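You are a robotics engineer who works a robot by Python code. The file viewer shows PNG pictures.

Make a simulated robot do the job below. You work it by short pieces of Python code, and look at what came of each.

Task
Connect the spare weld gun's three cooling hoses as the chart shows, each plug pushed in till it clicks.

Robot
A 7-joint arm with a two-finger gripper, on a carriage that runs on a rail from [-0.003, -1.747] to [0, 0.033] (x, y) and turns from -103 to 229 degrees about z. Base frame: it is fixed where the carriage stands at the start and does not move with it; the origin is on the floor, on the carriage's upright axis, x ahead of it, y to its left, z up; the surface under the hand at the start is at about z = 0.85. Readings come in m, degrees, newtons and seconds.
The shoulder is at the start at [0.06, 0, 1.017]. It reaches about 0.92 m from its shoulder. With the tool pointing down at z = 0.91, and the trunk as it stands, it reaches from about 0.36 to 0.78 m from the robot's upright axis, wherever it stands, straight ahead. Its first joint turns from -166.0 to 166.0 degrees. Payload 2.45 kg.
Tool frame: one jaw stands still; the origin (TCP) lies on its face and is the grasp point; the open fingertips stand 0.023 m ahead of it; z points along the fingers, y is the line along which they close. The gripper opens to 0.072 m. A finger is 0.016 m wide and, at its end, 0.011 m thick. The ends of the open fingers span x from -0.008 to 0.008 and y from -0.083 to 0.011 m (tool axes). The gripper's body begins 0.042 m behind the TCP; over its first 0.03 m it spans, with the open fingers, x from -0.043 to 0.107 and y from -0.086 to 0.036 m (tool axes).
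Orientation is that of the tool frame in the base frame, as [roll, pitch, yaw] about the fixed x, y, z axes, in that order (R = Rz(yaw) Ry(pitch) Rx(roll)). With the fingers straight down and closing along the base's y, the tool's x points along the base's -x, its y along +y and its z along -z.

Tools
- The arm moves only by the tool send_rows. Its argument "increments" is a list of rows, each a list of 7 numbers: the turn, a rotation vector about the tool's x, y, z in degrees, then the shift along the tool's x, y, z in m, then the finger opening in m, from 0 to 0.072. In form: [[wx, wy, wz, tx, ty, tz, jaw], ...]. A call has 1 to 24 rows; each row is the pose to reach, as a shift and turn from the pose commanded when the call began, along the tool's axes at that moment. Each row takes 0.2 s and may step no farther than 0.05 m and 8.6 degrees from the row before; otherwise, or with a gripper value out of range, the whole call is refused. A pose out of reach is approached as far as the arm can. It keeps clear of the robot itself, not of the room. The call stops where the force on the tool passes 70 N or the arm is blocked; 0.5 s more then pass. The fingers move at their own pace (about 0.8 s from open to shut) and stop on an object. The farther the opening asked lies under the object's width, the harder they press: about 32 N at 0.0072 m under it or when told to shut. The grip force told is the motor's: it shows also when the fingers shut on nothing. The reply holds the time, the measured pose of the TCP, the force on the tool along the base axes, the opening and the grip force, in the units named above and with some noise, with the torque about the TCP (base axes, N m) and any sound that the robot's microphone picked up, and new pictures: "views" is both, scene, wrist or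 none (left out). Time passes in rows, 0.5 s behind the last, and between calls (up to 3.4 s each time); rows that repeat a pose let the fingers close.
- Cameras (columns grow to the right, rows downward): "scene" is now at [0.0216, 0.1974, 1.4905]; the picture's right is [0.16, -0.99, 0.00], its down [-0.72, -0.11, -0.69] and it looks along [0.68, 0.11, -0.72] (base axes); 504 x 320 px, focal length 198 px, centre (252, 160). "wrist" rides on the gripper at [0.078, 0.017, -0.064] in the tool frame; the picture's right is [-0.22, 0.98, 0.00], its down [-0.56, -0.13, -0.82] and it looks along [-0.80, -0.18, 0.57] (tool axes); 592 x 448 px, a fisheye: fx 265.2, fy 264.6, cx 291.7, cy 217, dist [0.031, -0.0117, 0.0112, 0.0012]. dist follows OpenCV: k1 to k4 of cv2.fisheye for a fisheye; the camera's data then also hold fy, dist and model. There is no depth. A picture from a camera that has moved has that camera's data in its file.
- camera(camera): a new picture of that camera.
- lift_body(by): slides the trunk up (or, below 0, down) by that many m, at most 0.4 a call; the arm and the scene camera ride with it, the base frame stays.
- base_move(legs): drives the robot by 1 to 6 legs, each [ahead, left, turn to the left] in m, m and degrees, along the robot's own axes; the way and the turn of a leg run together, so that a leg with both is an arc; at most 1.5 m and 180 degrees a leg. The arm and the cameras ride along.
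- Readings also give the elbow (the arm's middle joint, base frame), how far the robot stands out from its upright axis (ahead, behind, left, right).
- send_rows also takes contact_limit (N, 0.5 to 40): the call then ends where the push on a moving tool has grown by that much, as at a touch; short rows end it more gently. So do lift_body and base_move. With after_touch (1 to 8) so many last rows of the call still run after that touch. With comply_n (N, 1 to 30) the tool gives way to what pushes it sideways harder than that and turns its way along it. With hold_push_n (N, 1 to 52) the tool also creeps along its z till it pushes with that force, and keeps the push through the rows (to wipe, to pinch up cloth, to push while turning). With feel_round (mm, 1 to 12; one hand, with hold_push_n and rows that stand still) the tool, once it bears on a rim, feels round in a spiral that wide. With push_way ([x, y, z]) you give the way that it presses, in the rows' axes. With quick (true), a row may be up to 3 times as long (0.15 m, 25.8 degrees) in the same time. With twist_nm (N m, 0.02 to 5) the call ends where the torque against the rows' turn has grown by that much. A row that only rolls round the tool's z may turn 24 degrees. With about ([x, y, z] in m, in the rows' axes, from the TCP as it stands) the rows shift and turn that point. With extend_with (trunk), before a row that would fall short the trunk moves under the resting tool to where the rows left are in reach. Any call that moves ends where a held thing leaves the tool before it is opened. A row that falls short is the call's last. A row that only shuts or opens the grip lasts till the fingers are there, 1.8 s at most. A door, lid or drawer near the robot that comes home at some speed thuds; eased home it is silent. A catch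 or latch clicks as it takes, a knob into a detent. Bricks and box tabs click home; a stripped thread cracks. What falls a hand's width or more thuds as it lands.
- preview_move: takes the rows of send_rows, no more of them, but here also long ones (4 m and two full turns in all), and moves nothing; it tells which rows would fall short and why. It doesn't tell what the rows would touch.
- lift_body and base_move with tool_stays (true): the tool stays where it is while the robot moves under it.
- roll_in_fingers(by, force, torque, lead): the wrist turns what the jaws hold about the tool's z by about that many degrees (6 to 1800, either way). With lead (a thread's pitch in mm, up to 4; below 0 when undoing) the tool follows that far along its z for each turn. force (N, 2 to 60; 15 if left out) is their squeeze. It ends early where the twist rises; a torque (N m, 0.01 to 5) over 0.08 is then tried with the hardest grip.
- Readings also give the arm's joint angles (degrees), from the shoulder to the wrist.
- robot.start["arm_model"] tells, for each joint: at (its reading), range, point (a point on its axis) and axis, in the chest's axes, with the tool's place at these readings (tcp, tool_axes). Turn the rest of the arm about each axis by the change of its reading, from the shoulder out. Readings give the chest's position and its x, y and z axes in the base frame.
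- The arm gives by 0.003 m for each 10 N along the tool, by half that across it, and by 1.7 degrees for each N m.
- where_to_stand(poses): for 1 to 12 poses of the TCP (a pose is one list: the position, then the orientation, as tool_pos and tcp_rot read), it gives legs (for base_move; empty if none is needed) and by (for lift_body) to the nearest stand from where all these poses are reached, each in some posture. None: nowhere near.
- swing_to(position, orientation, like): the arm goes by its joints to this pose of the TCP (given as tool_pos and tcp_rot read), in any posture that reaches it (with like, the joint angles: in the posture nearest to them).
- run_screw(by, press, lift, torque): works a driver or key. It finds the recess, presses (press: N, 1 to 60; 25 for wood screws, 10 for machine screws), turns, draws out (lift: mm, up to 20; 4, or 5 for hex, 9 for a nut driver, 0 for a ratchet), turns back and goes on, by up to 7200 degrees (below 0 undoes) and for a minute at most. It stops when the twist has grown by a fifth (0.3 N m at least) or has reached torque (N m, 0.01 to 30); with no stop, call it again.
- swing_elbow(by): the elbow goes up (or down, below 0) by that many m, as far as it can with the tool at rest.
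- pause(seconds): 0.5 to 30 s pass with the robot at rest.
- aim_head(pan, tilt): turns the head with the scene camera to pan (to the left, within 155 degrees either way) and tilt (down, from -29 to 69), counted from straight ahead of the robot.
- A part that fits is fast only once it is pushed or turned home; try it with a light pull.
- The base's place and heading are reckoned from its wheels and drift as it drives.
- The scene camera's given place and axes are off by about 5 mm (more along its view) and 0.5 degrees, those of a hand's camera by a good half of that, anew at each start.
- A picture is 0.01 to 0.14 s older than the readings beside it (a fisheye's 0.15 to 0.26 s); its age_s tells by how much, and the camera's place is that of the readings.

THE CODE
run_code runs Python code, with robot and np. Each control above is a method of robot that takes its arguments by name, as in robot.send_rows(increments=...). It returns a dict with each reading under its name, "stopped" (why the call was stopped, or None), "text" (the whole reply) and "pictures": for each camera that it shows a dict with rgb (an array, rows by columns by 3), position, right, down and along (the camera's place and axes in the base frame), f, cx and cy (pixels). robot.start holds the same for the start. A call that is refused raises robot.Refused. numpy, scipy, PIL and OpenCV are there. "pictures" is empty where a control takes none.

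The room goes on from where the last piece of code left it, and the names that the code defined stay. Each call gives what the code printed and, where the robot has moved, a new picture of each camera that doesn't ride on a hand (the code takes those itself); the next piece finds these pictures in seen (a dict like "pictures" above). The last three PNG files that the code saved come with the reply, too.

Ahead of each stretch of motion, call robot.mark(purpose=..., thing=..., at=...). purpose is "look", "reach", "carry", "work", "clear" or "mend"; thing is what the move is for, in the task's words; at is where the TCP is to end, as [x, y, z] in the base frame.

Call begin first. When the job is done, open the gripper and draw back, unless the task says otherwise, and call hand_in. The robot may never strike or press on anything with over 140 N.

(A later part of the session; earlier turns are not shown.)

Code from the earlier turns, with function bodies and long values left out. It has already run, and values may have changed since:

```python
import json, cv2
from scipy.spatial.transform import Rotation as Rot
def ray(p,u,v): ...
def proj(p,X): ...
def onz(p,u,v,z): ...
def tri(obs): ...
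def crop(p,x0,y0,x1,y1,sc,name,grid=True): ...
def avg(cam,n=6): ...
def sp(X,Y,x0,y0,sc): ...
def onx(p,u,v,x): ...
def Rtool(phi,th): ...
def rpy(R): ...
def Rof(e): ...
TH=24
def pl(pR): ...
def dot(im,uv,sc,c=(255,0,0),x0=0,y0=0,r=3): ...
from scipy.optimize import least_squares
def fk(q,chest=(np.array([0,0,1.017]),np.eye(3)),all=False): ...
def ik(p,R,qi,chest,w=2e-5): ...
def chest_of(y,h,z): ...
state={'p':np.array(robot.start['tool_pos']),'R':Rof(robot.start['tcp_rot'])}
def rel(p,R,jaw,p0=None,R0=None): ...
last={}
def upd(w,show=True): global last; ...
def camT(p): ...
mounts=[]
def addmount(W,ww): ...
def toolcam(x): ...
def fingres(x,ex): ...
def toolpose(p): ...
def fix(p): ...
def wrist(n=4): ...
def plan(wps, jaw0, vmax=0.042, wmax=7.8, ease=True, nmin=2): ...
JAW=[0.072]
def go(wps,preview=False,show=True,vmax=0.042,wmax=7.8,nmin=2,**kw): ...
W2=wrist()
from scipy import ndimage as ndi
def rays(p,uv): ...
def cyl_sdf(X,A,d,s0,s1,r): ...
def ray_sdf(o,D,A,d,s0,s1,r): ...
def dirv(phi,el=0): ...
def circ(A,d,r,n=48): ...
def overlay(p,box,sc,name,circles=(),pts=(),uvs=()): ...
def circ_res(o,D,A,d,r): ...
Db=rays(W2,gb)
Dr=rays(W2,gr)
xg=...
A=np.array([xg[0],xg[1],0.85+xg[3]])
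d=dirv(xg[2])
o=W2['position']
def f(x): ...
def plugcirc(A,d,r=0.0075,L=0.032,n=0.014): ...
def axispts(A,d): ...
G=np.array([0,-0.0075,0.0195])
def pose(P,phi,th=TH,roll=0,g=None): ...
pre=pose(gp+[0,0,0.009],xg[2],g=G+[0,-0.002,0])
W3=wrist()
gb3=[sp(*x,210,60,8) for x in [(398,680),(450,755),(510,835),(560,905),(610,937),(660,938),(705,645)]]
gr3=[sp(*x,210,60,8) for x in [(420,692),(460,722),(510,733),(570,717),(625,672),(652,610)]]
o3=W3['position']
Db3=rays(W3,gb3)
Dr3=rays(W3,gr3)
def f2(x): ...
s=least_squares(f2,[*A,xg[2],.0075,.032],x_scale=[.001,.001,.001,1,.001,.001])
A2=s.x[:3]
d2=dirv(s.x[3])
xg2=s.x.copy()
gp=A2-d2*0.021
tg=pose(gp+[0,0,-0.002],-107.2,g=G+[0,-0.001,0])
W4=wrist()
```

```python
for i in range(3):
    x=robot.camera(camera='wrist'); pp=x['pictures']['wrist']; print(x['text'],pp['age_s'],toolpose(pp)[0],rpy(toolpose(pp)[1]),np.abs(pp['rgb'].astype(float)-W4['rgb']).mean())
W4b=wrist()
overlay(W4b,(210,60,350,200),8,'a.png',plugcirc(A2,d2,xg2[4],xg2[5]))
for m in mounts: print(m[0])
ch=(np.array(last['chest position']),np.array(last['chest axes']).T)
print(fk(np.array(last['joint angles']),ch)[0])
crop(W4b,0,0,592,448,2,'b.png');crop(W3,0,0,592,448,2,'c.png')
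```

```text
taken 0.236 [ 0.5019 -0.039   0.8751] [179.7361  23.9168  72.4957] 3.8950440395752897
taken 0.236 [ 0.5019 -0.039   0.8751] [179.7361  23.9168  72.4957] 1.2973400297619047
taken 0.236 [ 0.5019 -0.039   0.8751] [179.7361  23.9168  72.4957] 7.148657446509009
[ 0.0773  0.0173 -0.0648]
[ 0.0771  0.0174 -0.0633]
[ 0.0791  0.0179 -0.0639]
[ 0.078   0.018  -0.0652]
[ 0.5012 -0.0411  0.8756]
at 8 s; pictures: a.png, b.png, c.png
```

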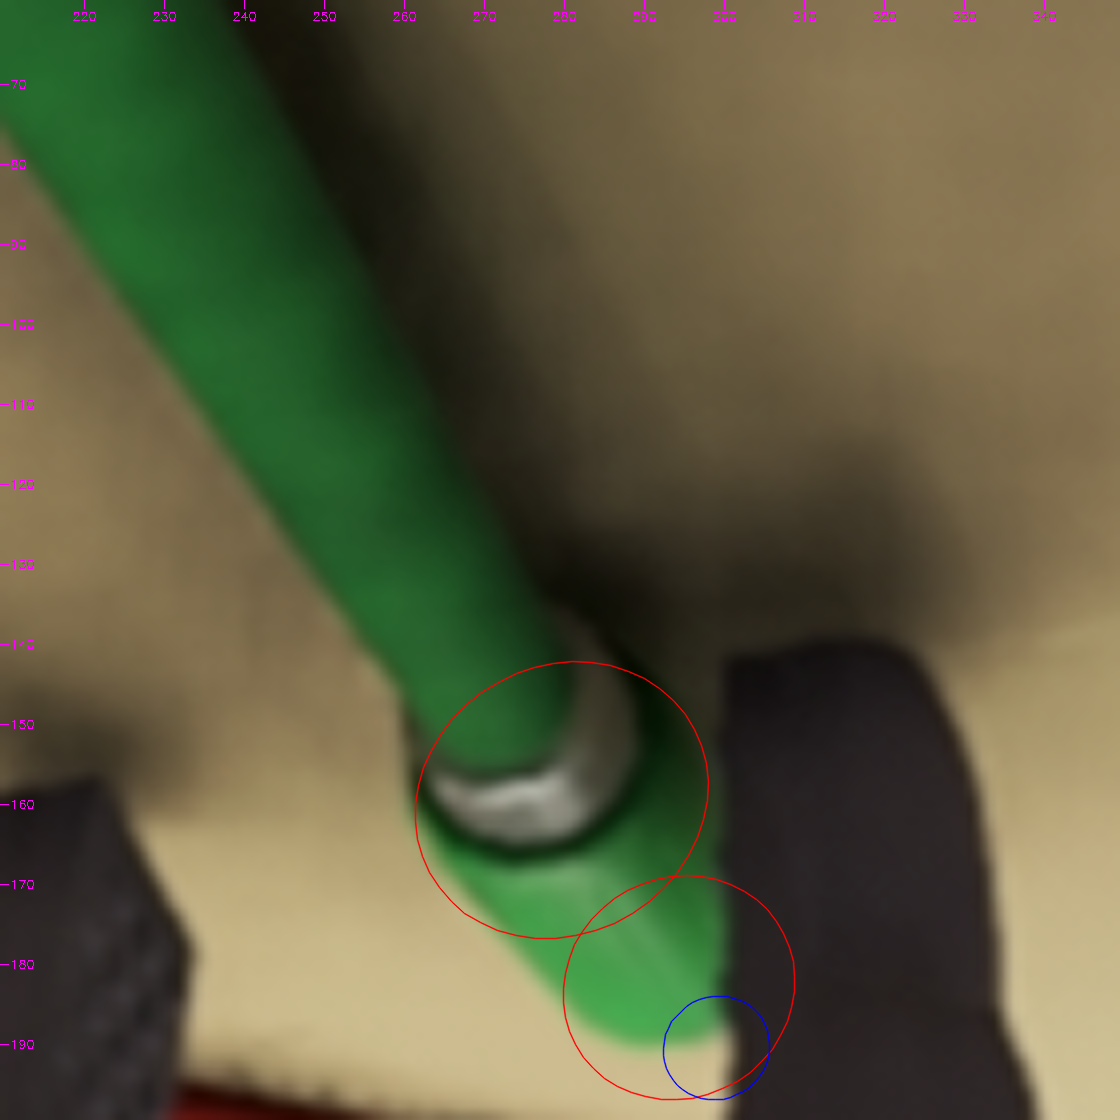

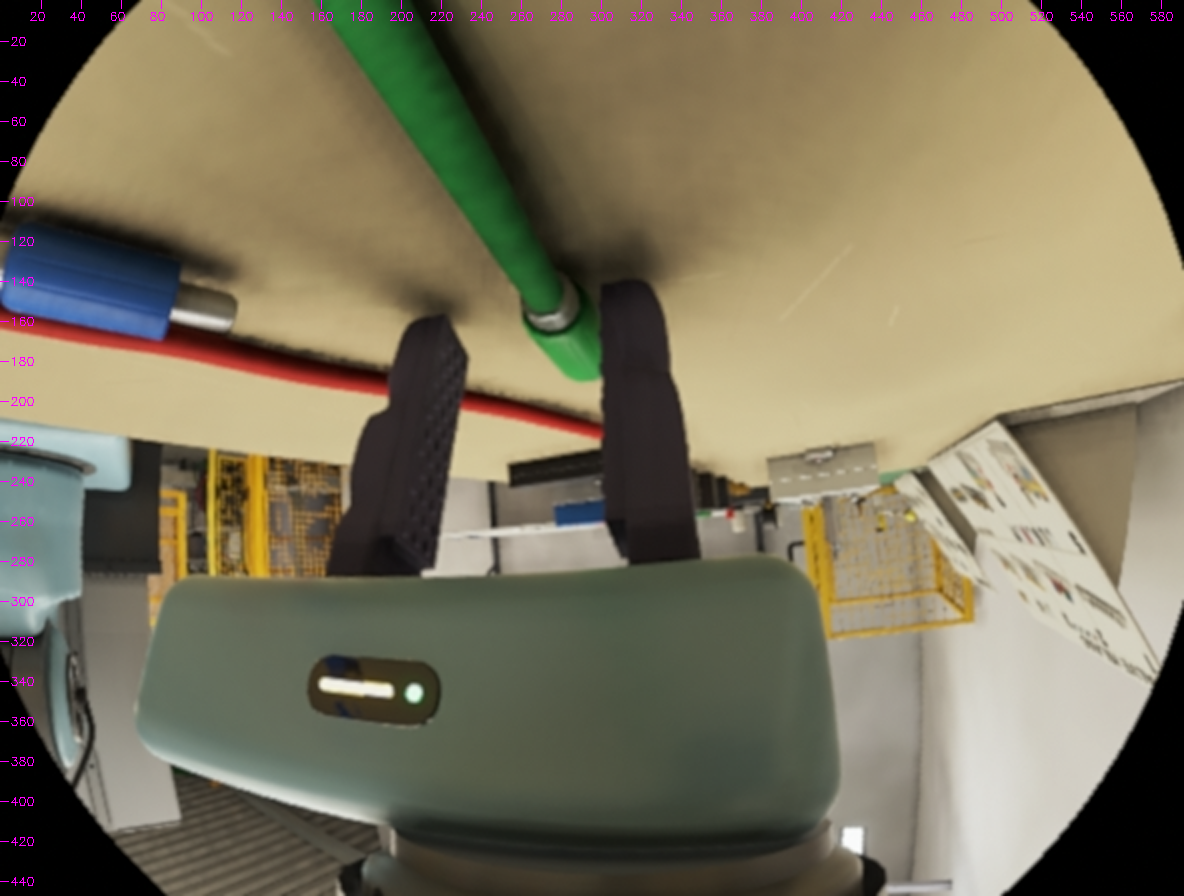

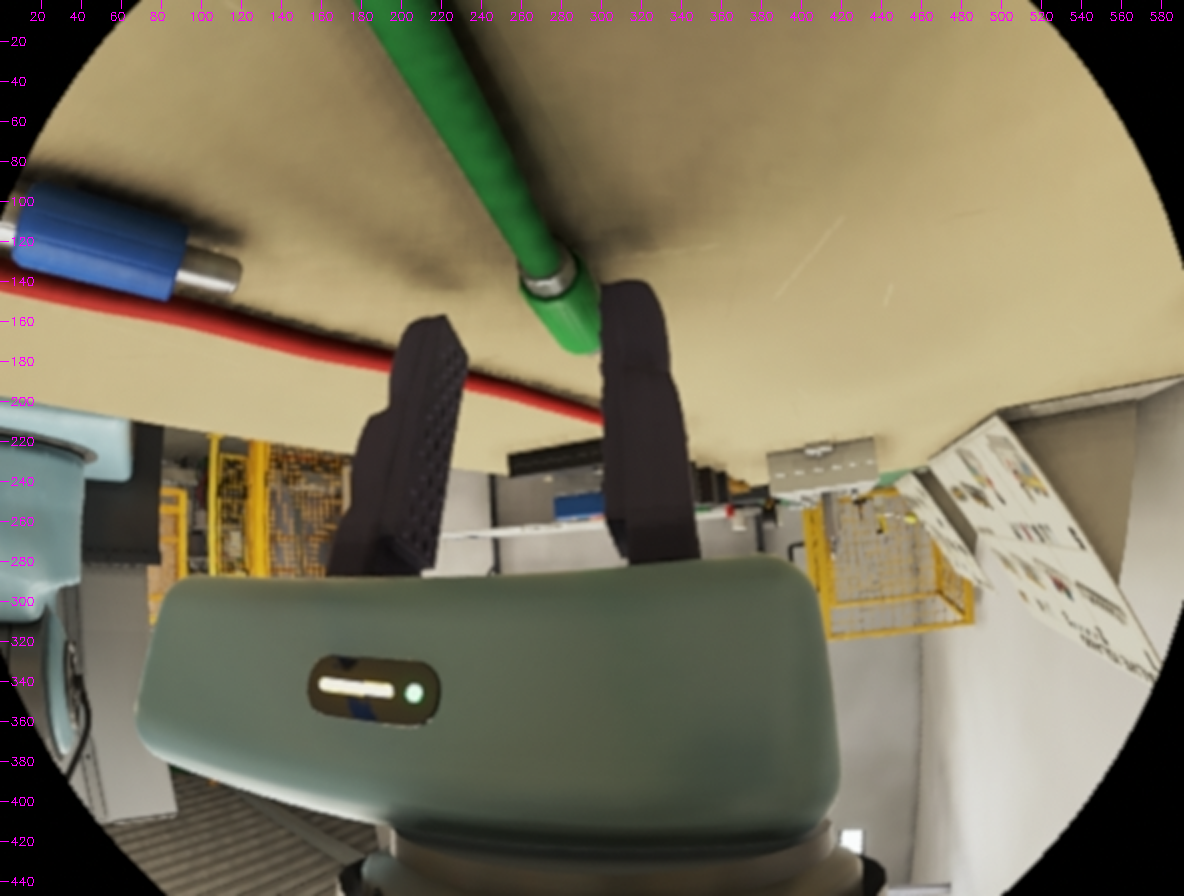

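```python
def camrays(p,uv):
    q=dict(p);q.update(position=np.zeros(3),right=np.eye(3)[0],down=np.eye(3)[1],along=np.eye(3)[2]); return rays(q,uv)
def farrot(Pa,Pb,boxes):
    ga=cv2.cvtColor(Pa['rgb'],cv2.COLOR_RGB2GRAY);gb_=cv2.cvtColor(Pb['rgb'],cv2.COLOR_RGB2GRAY)
    m=np.zeros_like(ga)
    for x0,y0,x1,y1 in boxes: m[y0:y1,x0:x1]=255
    p=cv2.goodFeaturesToTrack(ga,80,0.02,5,mask=m)
    q,st,er=cv2.calcOpticalFlowPyrLK(ga,gb_,p,None,winSize=(13,13),maxLevel=2)
    p=p[st[:,0]==1,0];q=q[st[:,0]==1,0]
    Da=rays(Pa,p);Db_=rays(Pb,q)
    def f(x): return (Rot.from_rotvec(x).apply(Db_)-Da).ravel()*265
    s=least_squares(f,np.zeros(3),loss='soft_l1',f_scale=0.3)
    print(len(p),'world-rot correction of b (deg)',np.degrees(s.x),'rms',np.sqrt(np.mean(s.fun**2)),'flow',np.median(q-p,0))
bx=[(98,238,158,280),(425,270,480,322),(232,268,296,282),(420,405,440,430)]
farrot(W3,W4,bx);farrot(W2,W4,bx);farrot(W2,W3,bx)
gb4=[sp(*x,210,60,8) for x in [(415,830),(450,885),(510,950),(570,1012),(620,1042),(660,1048),(705,1040)]]
gr4=[sp(*x,210,60,8) for x in [(440,828),(480,860),(525,868),(580,855),(635,812),(660,750)]]
o4=W4['position'];Db4=rays(W4,gb4);Dr4=rays(W4,gr4)
def f2(x):
    A=np.array(x[:3]);d=dirv(x[3]);r,L=x[4],x[5]
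    return 1000*np.r_[ray_sdf(o,Db,A,d,-L,0,r),circ_res(o,Dr,A-d*L,d,r-0.0004),ray_sdf(o4,Db4,A,d,-L,0,r),circ_res(o4,Dr4,A-d*L,d,r-0.0004)]
s=least_squares(f2,[*A,xg[2],.0075,.032],x_scale=[.001,.001,.001,1,.001,.001]);print(s.x,s.fun.round(1))
print('in tool',W4['tR'].T@(s.x[:3]-dirv(s.x[3])*0.021-W4['tp']))
```

```text
73 world-rot correction of b (deg) [0.2131 0.4738 0.5339] rms 13.796914097160174 flow [-0.2023 -0.2841]
68 world-rot correction of b (deg) [1.4894 0.7528 0.3377] rms 24.630099572836453 flow [8.2815 0.8232]
68 world-rot correction of b (deg) [ 1.4074  0.2156 -0.1886] rms 16.336832100586708 flow [8.5804 0.9471]
[   0.4827   -0.0701    0.8538 -106.5659    0.0078    0.0327] [-0.9 -0.4 -0.1  0.  -0.  -0.1 -0.3  0.3  0.3  0.3  0.2 -0.  -0.7  0.2
  0.8  0.6  0.4  0.9  0.8  0.6  0.  -0.2 -0.3 -0.3 -0.1 -0.2 -0.4 -0.7
 -1.2]
in tool [-0.0046 -0.0094  0.0253]
at 8 s; pictures: none, as the robot has not moved
```

```python
upd(robot.pause(seconds=0.5))
W5=wrist(); print(W5['tp'],rpy(W5['tR']),W5['age_s'])
overlay(W5,(210,60,350,200),8,'a.png',plugcirc(A2,d2,xg2[4],xg2[5]))
farrot(W4,W5,bx)
```

```text
t: 8.4 | tool_pos: [0.5023, -0.0401, 0.8758] | tcp_rot: [179.8, 24.0, 72.6] | ft_force: [0.0, 0.2, 0.6] | mean force: [-0.15, -0.09, 0.21] | torque: [-0.01, -0.01, -0.01] | grip_width: 0.0337 | grasp_force: 0.1 | joint angles: [0.5, 40.4, -21.8, 114.2, -27.1, 40.1, 108.2] | chest position: [-0.0002, 0.0285, 1.0173]
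[ 0.5019 -0.039   0.8752] [179.7399  23.8883  72.5239] 0.249
71 world-rot correction of b (deg) [ 0.2078 -0.472  -0.487 ] rms 7.423761073558718 flow [2.4817 1.3525]
at 8 s; pictures: scene, a.png
```

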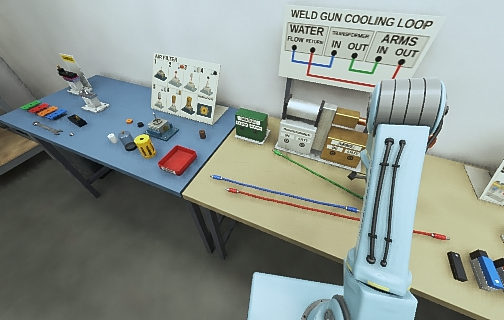

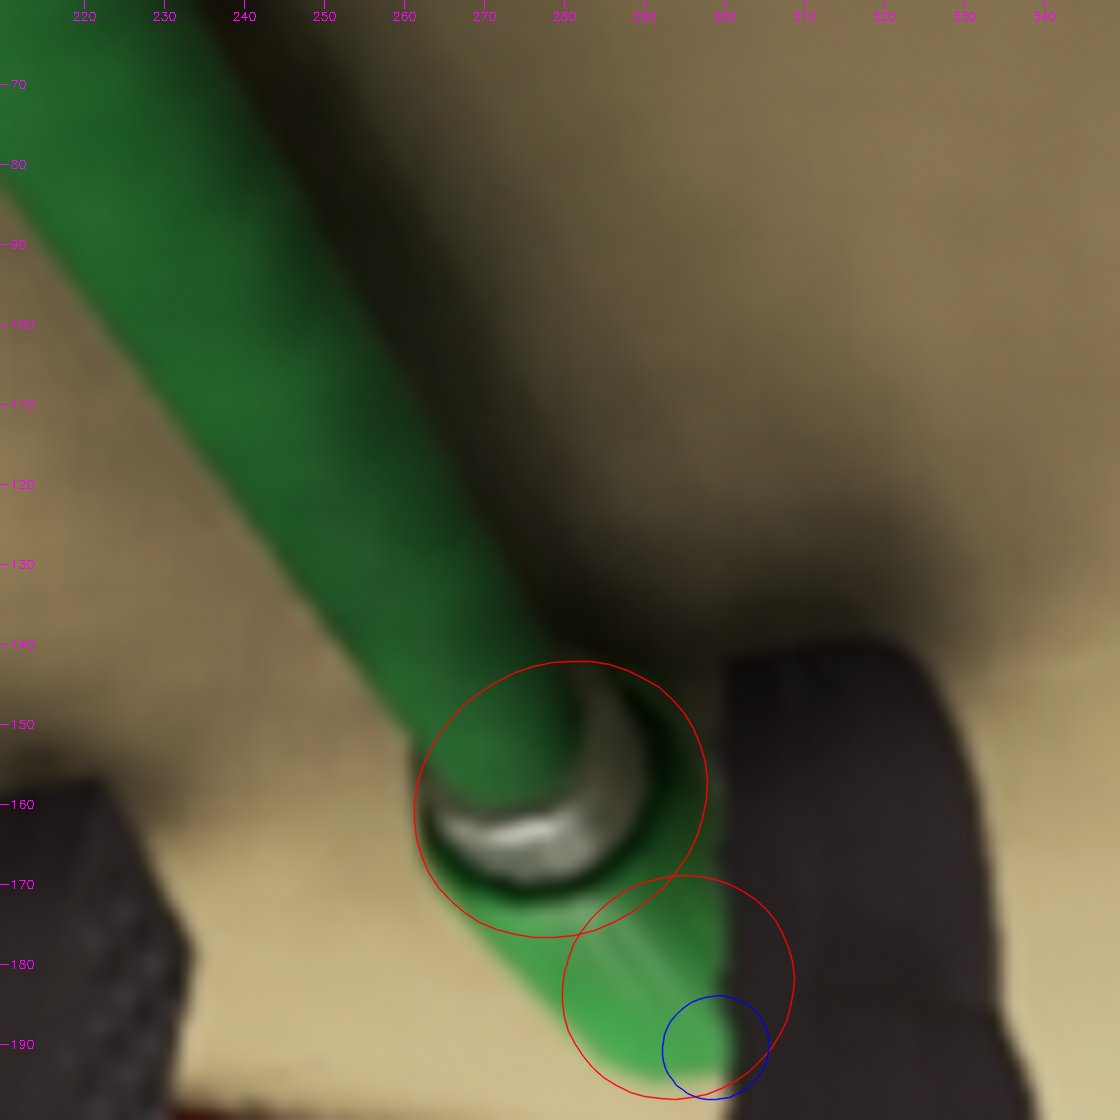

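```python
gb5=[sp(*x,210,60,8) for x in [(420,868),(460,922),(520,985),(585,1050),(630,1076),(670,1083),(712,1075)]]
gr5=[sp(*x,210,60,8) for x in [(445,862),(490,896),(535,905),(590,892),(645,848),(672,780)]]
o5=W5['position'];Db5=rays(W5,gb5);Dr5=rays(W5,gr5)
def f2(x):
    A=np.array(x[:3]);d=dirv(x[3]);r,L=x[4],x[5]
    return 1000*np.r_[ray_sdf(o,Db,A,d,-L,0,r),circ_res(o,Dr,A-d*L,d,r-0.0008),ray_sdf(o5,Db5,A,d,-L,0,r),circ_res(o5,Dr5,A-d*L,d,r-0.0008)]
s=least_squares(f2,[*A,xg[2],.0075,.032],x_scale=[.001,.001,.001,1,.001,.001]);print(s.x,s.fun.round(1))
print('in tool',W5['tR'].T@(s.x[:3]-dirv(s.x[3])*0.021-W5['tp']))
overlay(W5,(210,60,350,200),8,'a.png',plugcirc(s.x[:3],dirv(s.x[3]),s.x[4],s.x[5]))
xg5=s.x.copy()
```

```text
[   0.4849   -0.0656    0.8578 -106.8033    0.0075    0.0309] [-0.6 -0.2  0.   0.2  0.  -0.1 -0.3  0.2  0.2  0.2  0.1 -0.2 -0.4  0.
  0.4  0.4  0.3  0.5  0.4  0.1 -0.1 -0.1 -0.  -0.1 -0.1 -0.1 -0.2 -0.4
 -0.5]
in tool [-0.0016 -0.0087  0.0196]
at 8 s; pictures: a.png
```

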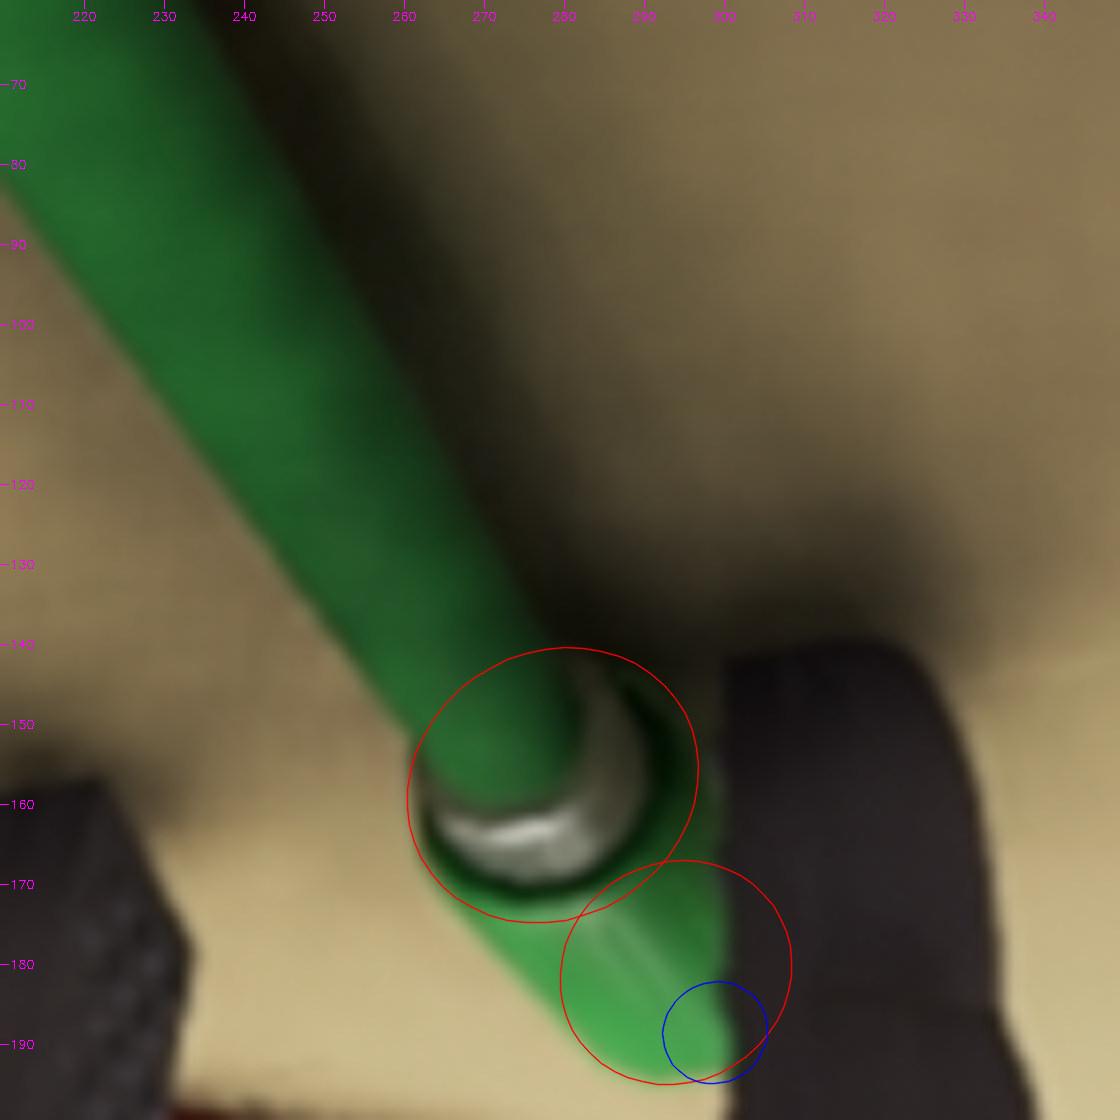

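```python
def grip(j):
    w=upd(robot.send_rows(increments=[[0,0,0,0,0,0,j]])); JAW[0]=j; return w
grip(0.0)
W6=wrist(); print(W6['tp'],rpy(W6['tR']))
overlay(W6,(230,120,330,215),11,'a.png',plugcirc(xg5[:3]+W6['tR'][:,1]*0.0012,dirv(xg5[3]),xg5[4],xg5[5]))
```

```text
t: 9.2 | tool_pos: [0.5012, -0.039, 0.8743] | tcp_rot: [179.8, 24.0, 72.6] | ft_force: [-0.2, 0.3, -0.6] | mean force: [-0.08, 0.09, 0.54] | torque: [-0.01, -0.01, -0.01] | grip_width: 0.0146 | grasp_force: 32.0 | joint angles: [0.5, 40.4, -21.8, 114.3, -27.0, 40.0, 108.2] | joints allow a turn about the tool's z of: [190.0, -310.0] | chest position: [-0.0002, 0.0285, 1.0173]
[ 0.5017 -0.0387  0.8746] [179.7496  23.8772  72.5292]
at 9 s; pictures: scene, a.png
```

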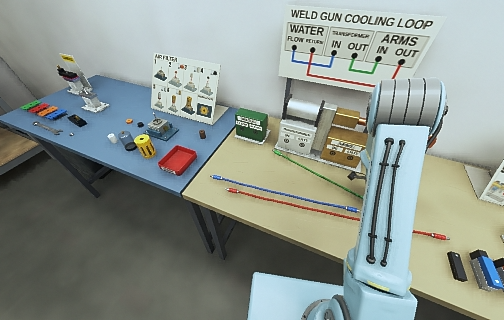

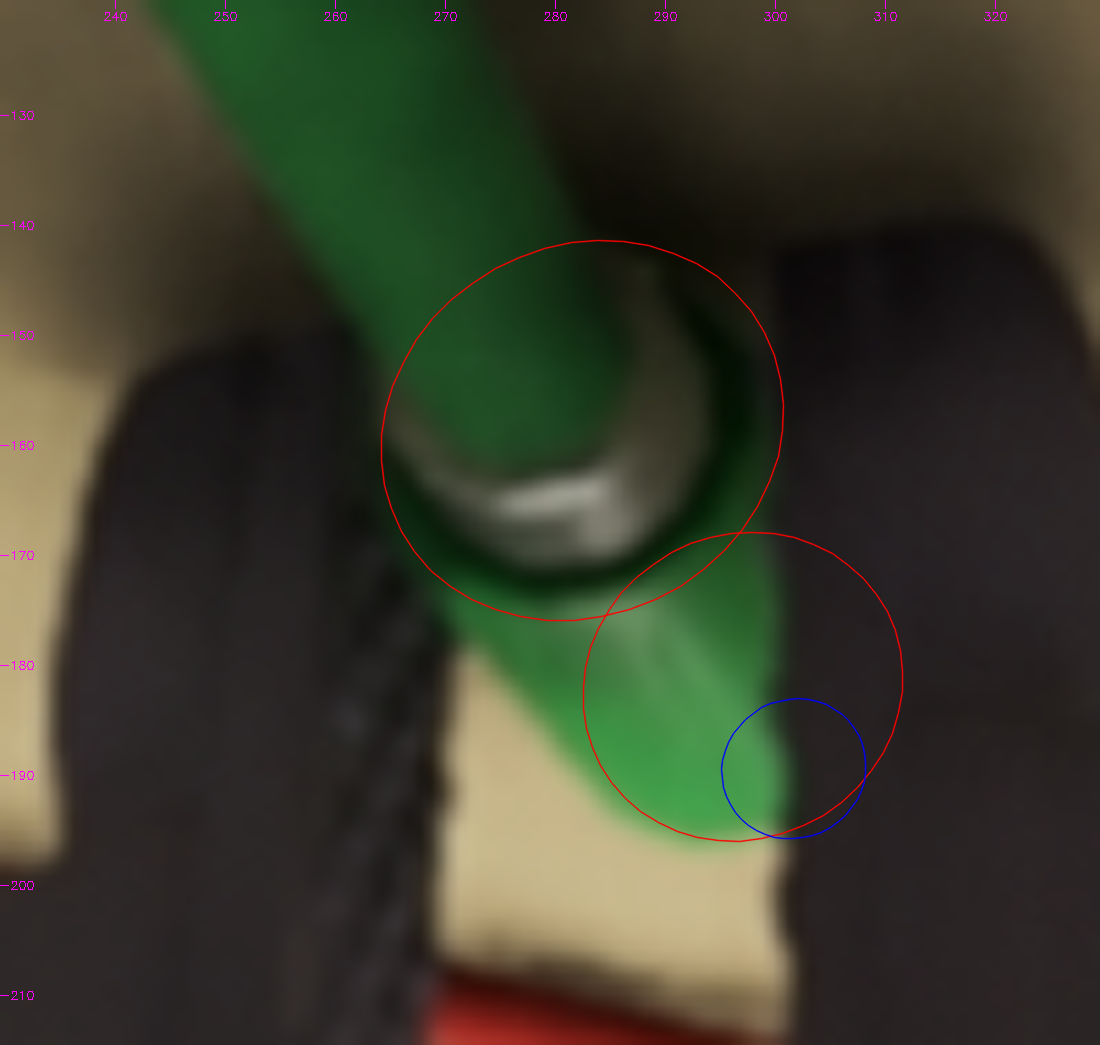

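```python
held={}
At=W6['tR'].T@(xg5[:3]-W6['tp']); At[1]=-0.0074
dt=W6['tR'].T@dirv(xg5[3]); dt[1]=0; dt/=np.linalg.norm(dt)
held.update(A=At,th=np.degrees(np.arctan2(dt[2],-dt[0]))); print(held)
def hp(P,phi=0,roll=0): return pose(P,phi,held['th'],roll,held['A'])
def go(wps,preview=False,show=True,vmax=0.042,wmax=7.8,nmin=2,settle=0,**kw):
    out=plan(wps,JAW[0],vmax,wmax,nmin=nmin); out=out+[out[-1]]*settle
    if preview:
        st=max(1,int(np.ceil(len(out)/24))); oo=out[::-1][::st][::-1]
        print(len(out),robot.preview_move(increments=[rel(*o) for o in oo])['text']); return out
    k=int(np.ceil(len(out)/24)); m=int(np.ceil(len(out)/k)); p0,R0=state['p'],state['R']
    for i in range(0,len(out),m):
        ch=out[i:i+m]
        w=upd(robot.send_rows(increments=[rel(*o,p0,R0) for o in ch],**kw),show)
        JAW[0]=ch[-1][2]; p0,R0=ch[-1][0],ch[-1][1]
        if w['stopped']: print('STOPPED',w['stopped']); break
    return w
wps=[(*hp([0.487,-0.064,0.89],-103),0),(*hp([0.515,-0.02,0.945],-62),0),(*hp([0.555,0.085,0.96],-12),0)]
out=go(wps,preview=True)
robot.mark(purpose='carry',thing='green hose plug to ARMS IN',at=[float(x) for x in hp([0.65,0.157,0.909])[0]])
go(wps,settle=1)
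V1=wrist(); Sx=avg('scene',3)
crop(V1,0,0,592,448,2,'a.png'); crop(Sx,190,70,440,260,5,'b.png')
```

```text
{'A': array([-0.0213, -0.0074,  0.0277]), 'th': np.float64(23.87967637709437)}
13 every row is in reach
t: 12.3 | tool_pos: [0.5257, 0.0981, 0.9752] | tcp_rot: [-179.8, 24.0, 168.2] | ft_force: [0.5, 0.0, 0.4] | torque: [0.0, -0.02, -0.03] | grip_width: 0.0146 | grasp_force: 31.4 | joint angles: [6.7, 21.1, 2.0, 123.1, -40.4, 19.0, 49.4] | joints allow a turn about the tool's z of: [240.0, -240.0] | chest position: [-0.0002, 0.0284, 1.0173]
at 14 s; pictures: scene, a.png, b.png
```

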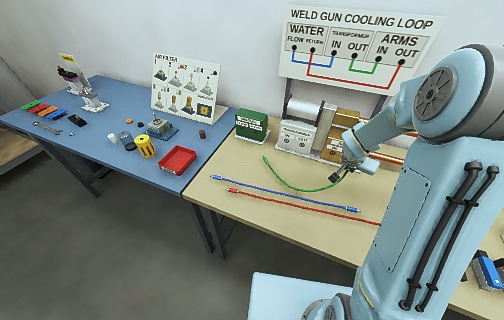

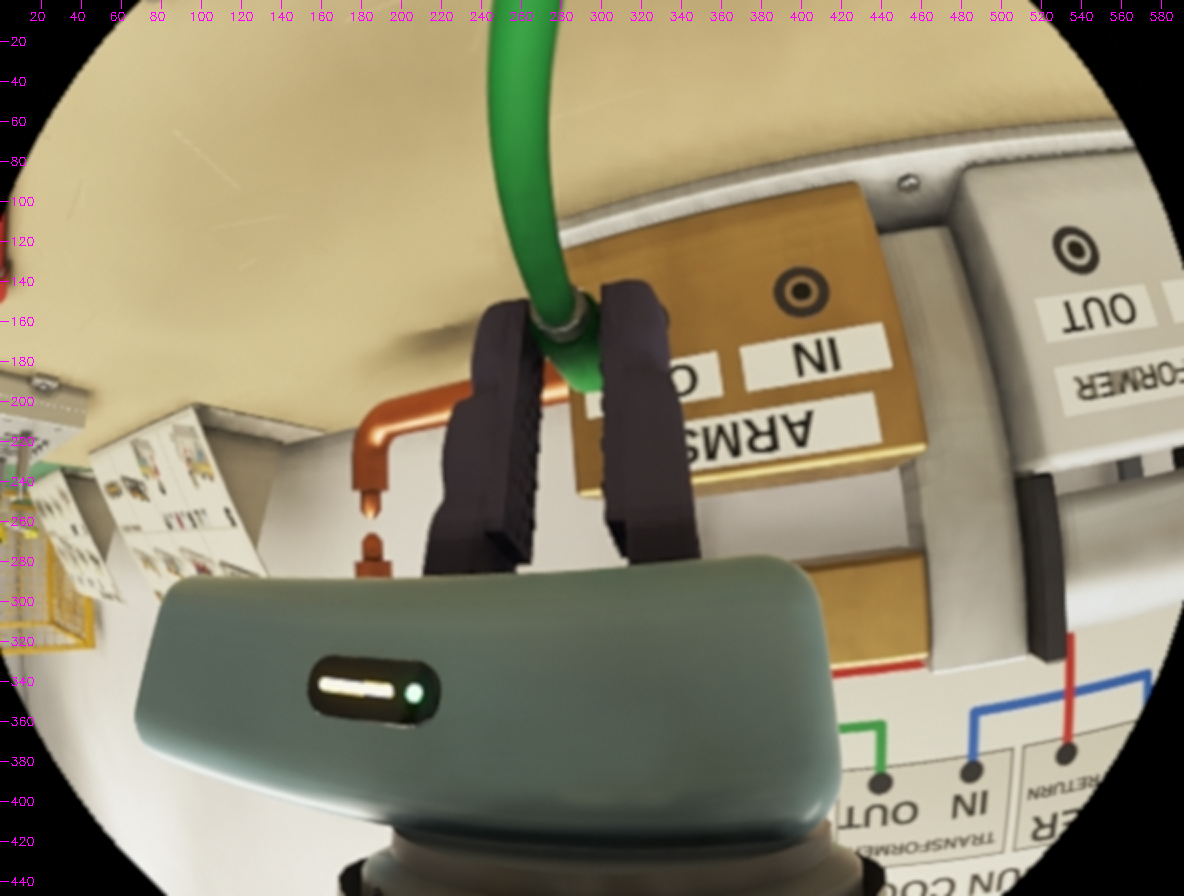

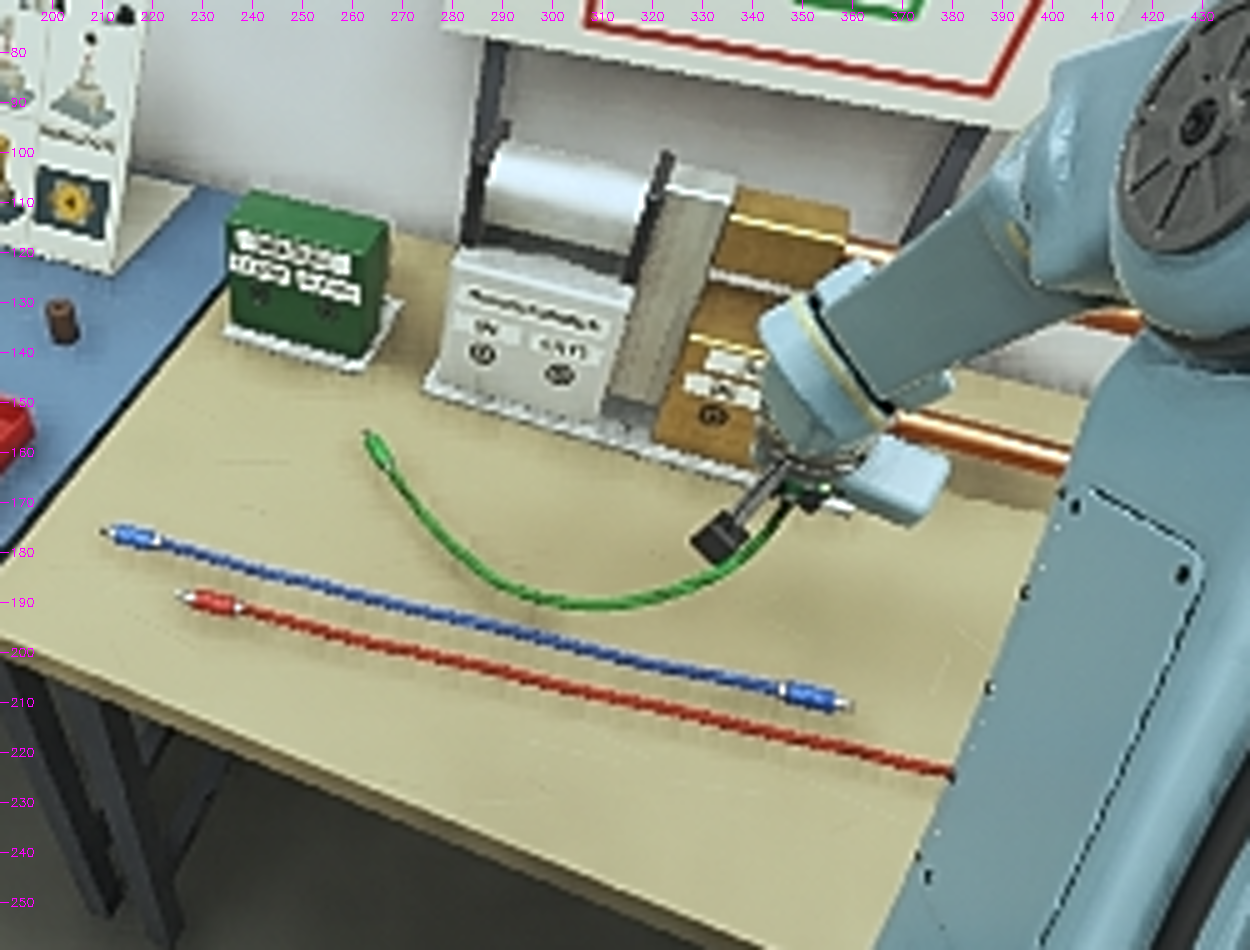

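```python
EX=np.array([1.,0,0])
def ring_edge(p,uv,rpx,n=48,lo=0.75,hi=1.3,chan=None,X=None,r=None,sign=1):
    # outer edge of the dark ring: radial dark->bright step
    g=p['rgb'].astype(float); g=g.mean(2) if chan is None else g[...,chan]
    pts=[]
    if X is not None: tgt=[proj(p,Y) for Y in circ(X,EX,r,n+1)[:-1]]; uv=proj(p,X)
    else: tgt=[np.array(uv)+rpx*np.array([np.cos(t),np.sin(t)]) for t in np.linspace(0,2*np.pi,n,endpoint=False)]
    for T_ in tgt:
        k=np.linspace(lo,hi,60); P=np.array(uv)+k[:,None]*(T_-np.array(uv))
        v=ndi.map_coordinates(g,[P[:,1],P[:,0]],order=3,mode='nearest'); gr_=sign*np.gradient(ndi.gaussian_filter1d(v,2))
        i=np.argmax(gr_)
        if 2<i<57: pts.append(P[i])
    return np.array(pts)
def fit_ring(obs,X0,r0,fixr=None,fixx=None):
    data=[(p['position'],rays(p,uv)) for p,uv in obs]
    def f(x):
        res=[1000*circ_res(o,D,x[:3],EX,x[3]) for o,D in data]
        if fixr: res.append([1e5*(x[3]-fixr)])
        if fixx: res.append([1e5*(x[0]-fixx)])
        return np.concatenate(res)
    s=least_squares(f,[*X0,r0],x_scale=0.001,loss='soft_l1',f_scale=0.2); return s.x,np.median(np.abs(s.fun))
eA1=ring_edge(V1,(400,145),13.5); eT1=ring_edge(V1,(537.5,124.5),12,lo=0.65,hi=1.4)
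for xx in (0.645,0.65,0.655):
    print(fit_ring([(V1,eA1)],[0.65,0.157,0.909],0.01,fixx=xx),fit_ring([(V1,eT1)],[0.65,0.288,0.909],0.01,fixx=xx))
overlay(V1,(370,115,430,175),12,'a.png',uvs=eA1);overlay(V1,(510,95,570,155),12,'b.png',uvs=eT1)
def heldcirc(p): 
    t=np.radians(held['th']); return plugcirc(p['tp']+p['tR']@held['A'],p['tR']@[-np.cos(t),0,np.sin(t)],0.0075,0.031)
overlay(V1,(230,120,330,215),11,'c.png',heldcirc(V1))
ch=(np.array(last['chest position']),np.array(last['chest axes']).T);q=np.array(last['joint angles'])
for P in ([0.6,0.125,0.92],[0.65,0.157,0.909],[0.65,0.288,0.909],[0.65,0.087,0.909]):
    q,e,er=ik(*hp(P),q,ch);print(q.round(0),e)
```

```text
(array([0.645 , 0.1457, 0.9106, 0.0116]), np.float64(0.0812587514444716)) (array([0.645 , 0.2748, 0.9108, 0.0115]), np.float64(0.05782451480261172))
(array([0.65  , 0.1461, 0.9084, 0.0119]), np.float64(0.08277978619626071)) (array([0.65  , 0.2782, 0.9087, 0.0118]), np.float64(0.059263418050774924))
(array([0.655 , 0.1464, 0.9062, 0.0121]), np.float64(0.08428928602802373)) (array([0.655 , 0.2817, 0.9065, 0.0121]), np.float64(0.06070566251642137))
[  9.  30.   7. 116. -42.  15.  44.] 1.4134409242489124e-06
[  8.  37.   9. 105. -42.  21.  41.] 1.857110611868512e-06
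[ -8.  41.   7.  95. -43.  31.  49.] 1.696679454614387e-06
[ 19.  36.  13. 108. -42.  19.  35.] 3.0961256925061987e-06
at 14 s; pictures: a.png, b.png, c.png
```

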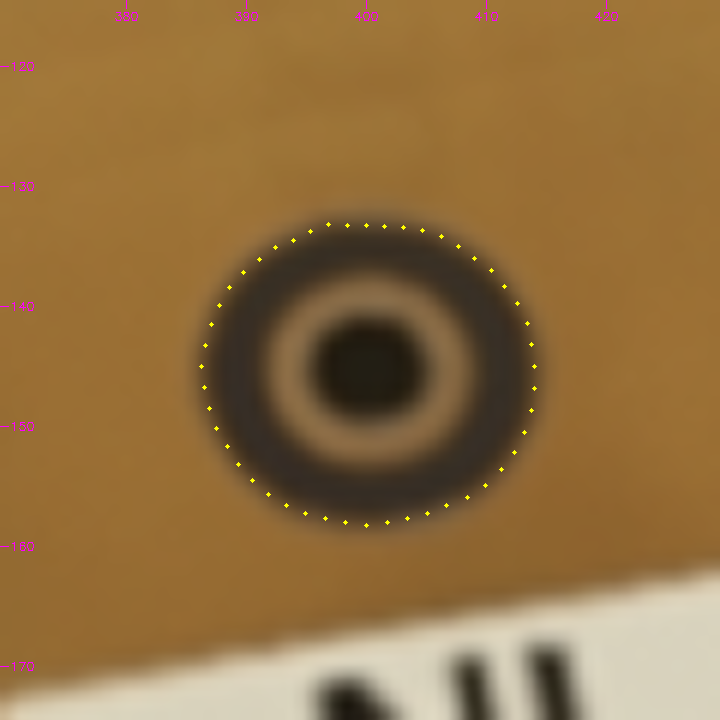

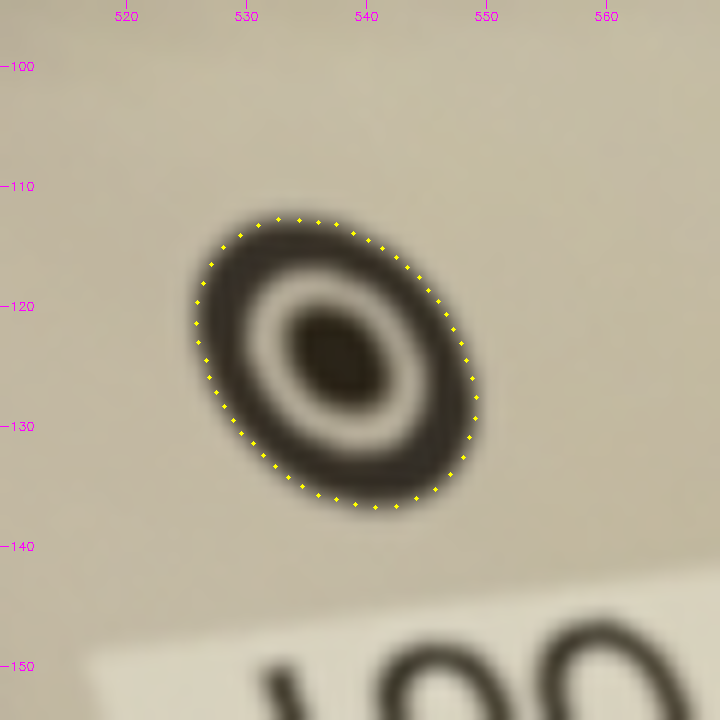

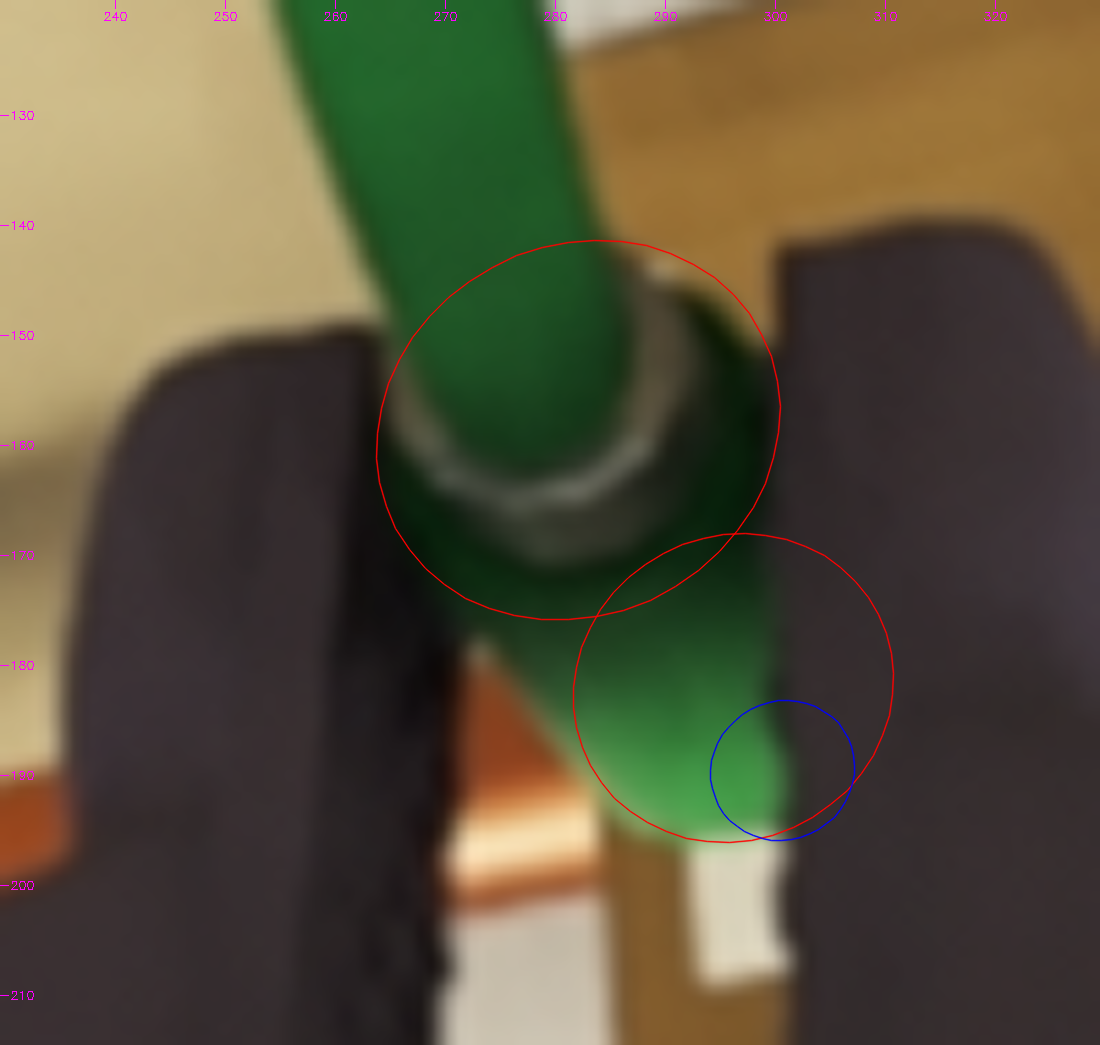

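```python
go([(*hp([0.612,0.113,0.915],0),0)],vmax=0.025,settle=1)
V2=wrist()
eA2=ring_edge(V2,None,None,X=np.array([0.65,0.146,0.9084]),r=0.0119)
eT2=ring_edge(V2,None,None,X=np.array([0.65,0.278,0.9087]),r=0.0119,lo=0.6,hi=1.5)
crop(V2,0,0,592,448,2,'a.png')
u,v=proj(V2,[0.65,0.146,0.9084]).astype(int); overlay(V2,(u-45,v-45,u+45,v+45),10,'b.png',uvs=eA2)
u,v=proj(V2,[0.65,0.278,0.9084]).astype(int); overlay(V2,(u-30,v-30,min(u+30,592),v+30),10,'c.png',uvs=eT2)
print(fit_ring([(V1,eA1),(V2,eA2)],[0.65,0.146,0.909],0.012),fit_ring([(V1,eT1),(V2,eT2)],[0.65,0.278,0.909],0.012))
for xx in (0.645,0.65,0.655):
    print(fit_ring([(V2,eA2)],[0.65,0.157,0.909],0.01,fixx=xx),fit_ring([(V2,eT2)],[0.65,0.288,0.909],0.01,fixx=xx))
```

```text
t: 14.6 | tool_pos: [0.5804, 0.1192, 0.9336] | tcp_rot: [-179.9, 24.2, -179.5] | ft_force: [0.6, 0.2, -0.3] | torque: [0.02, -0.05, -0.03] | grip_width: 0.0146 | grasp_force: 32.1 | joint angles: [12.5, 31.1, 9.2, 114.9, -44.2, 15.5, 42.9] | joints allow a turn about the tool's z of: [240.0, -230.0] | chest position: [-0.0005, 0.0285, 1.0169]
(array([0.6479, 0.1456, 0.9093, 0.0117]), np.float64(0.2099604173575369)) (array([0.6495, 0.2779, 0.9089, 0.0118]), np.float64(0.09385618699427664))
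(array([0.645 , 0.145 , 0.9102, 0.0117]), np.float64(0.08688712172290336)) (array([0.645 , 0.2738, 0.9104, 0.0116]), np.float64(0.059402405684425355))
(array([0.65  , 0.1454, 0.9087, 0.012 ]), np.float64(0.08955928229056713)) (array([0.65  , 0.2782, 0.9088, 0.0119]), np.float64(0.06130503522871339))
(array([0.655 , 0.1458, 0.9071, 0.0124]), np.float64(0.09222856864374643)) (array([0.655 , 0.2827, 0.9073, 0.0123]), np.float64(0.0632105706124611))
at 15 s; pictures: scene, a.png, b.png, c.png
```

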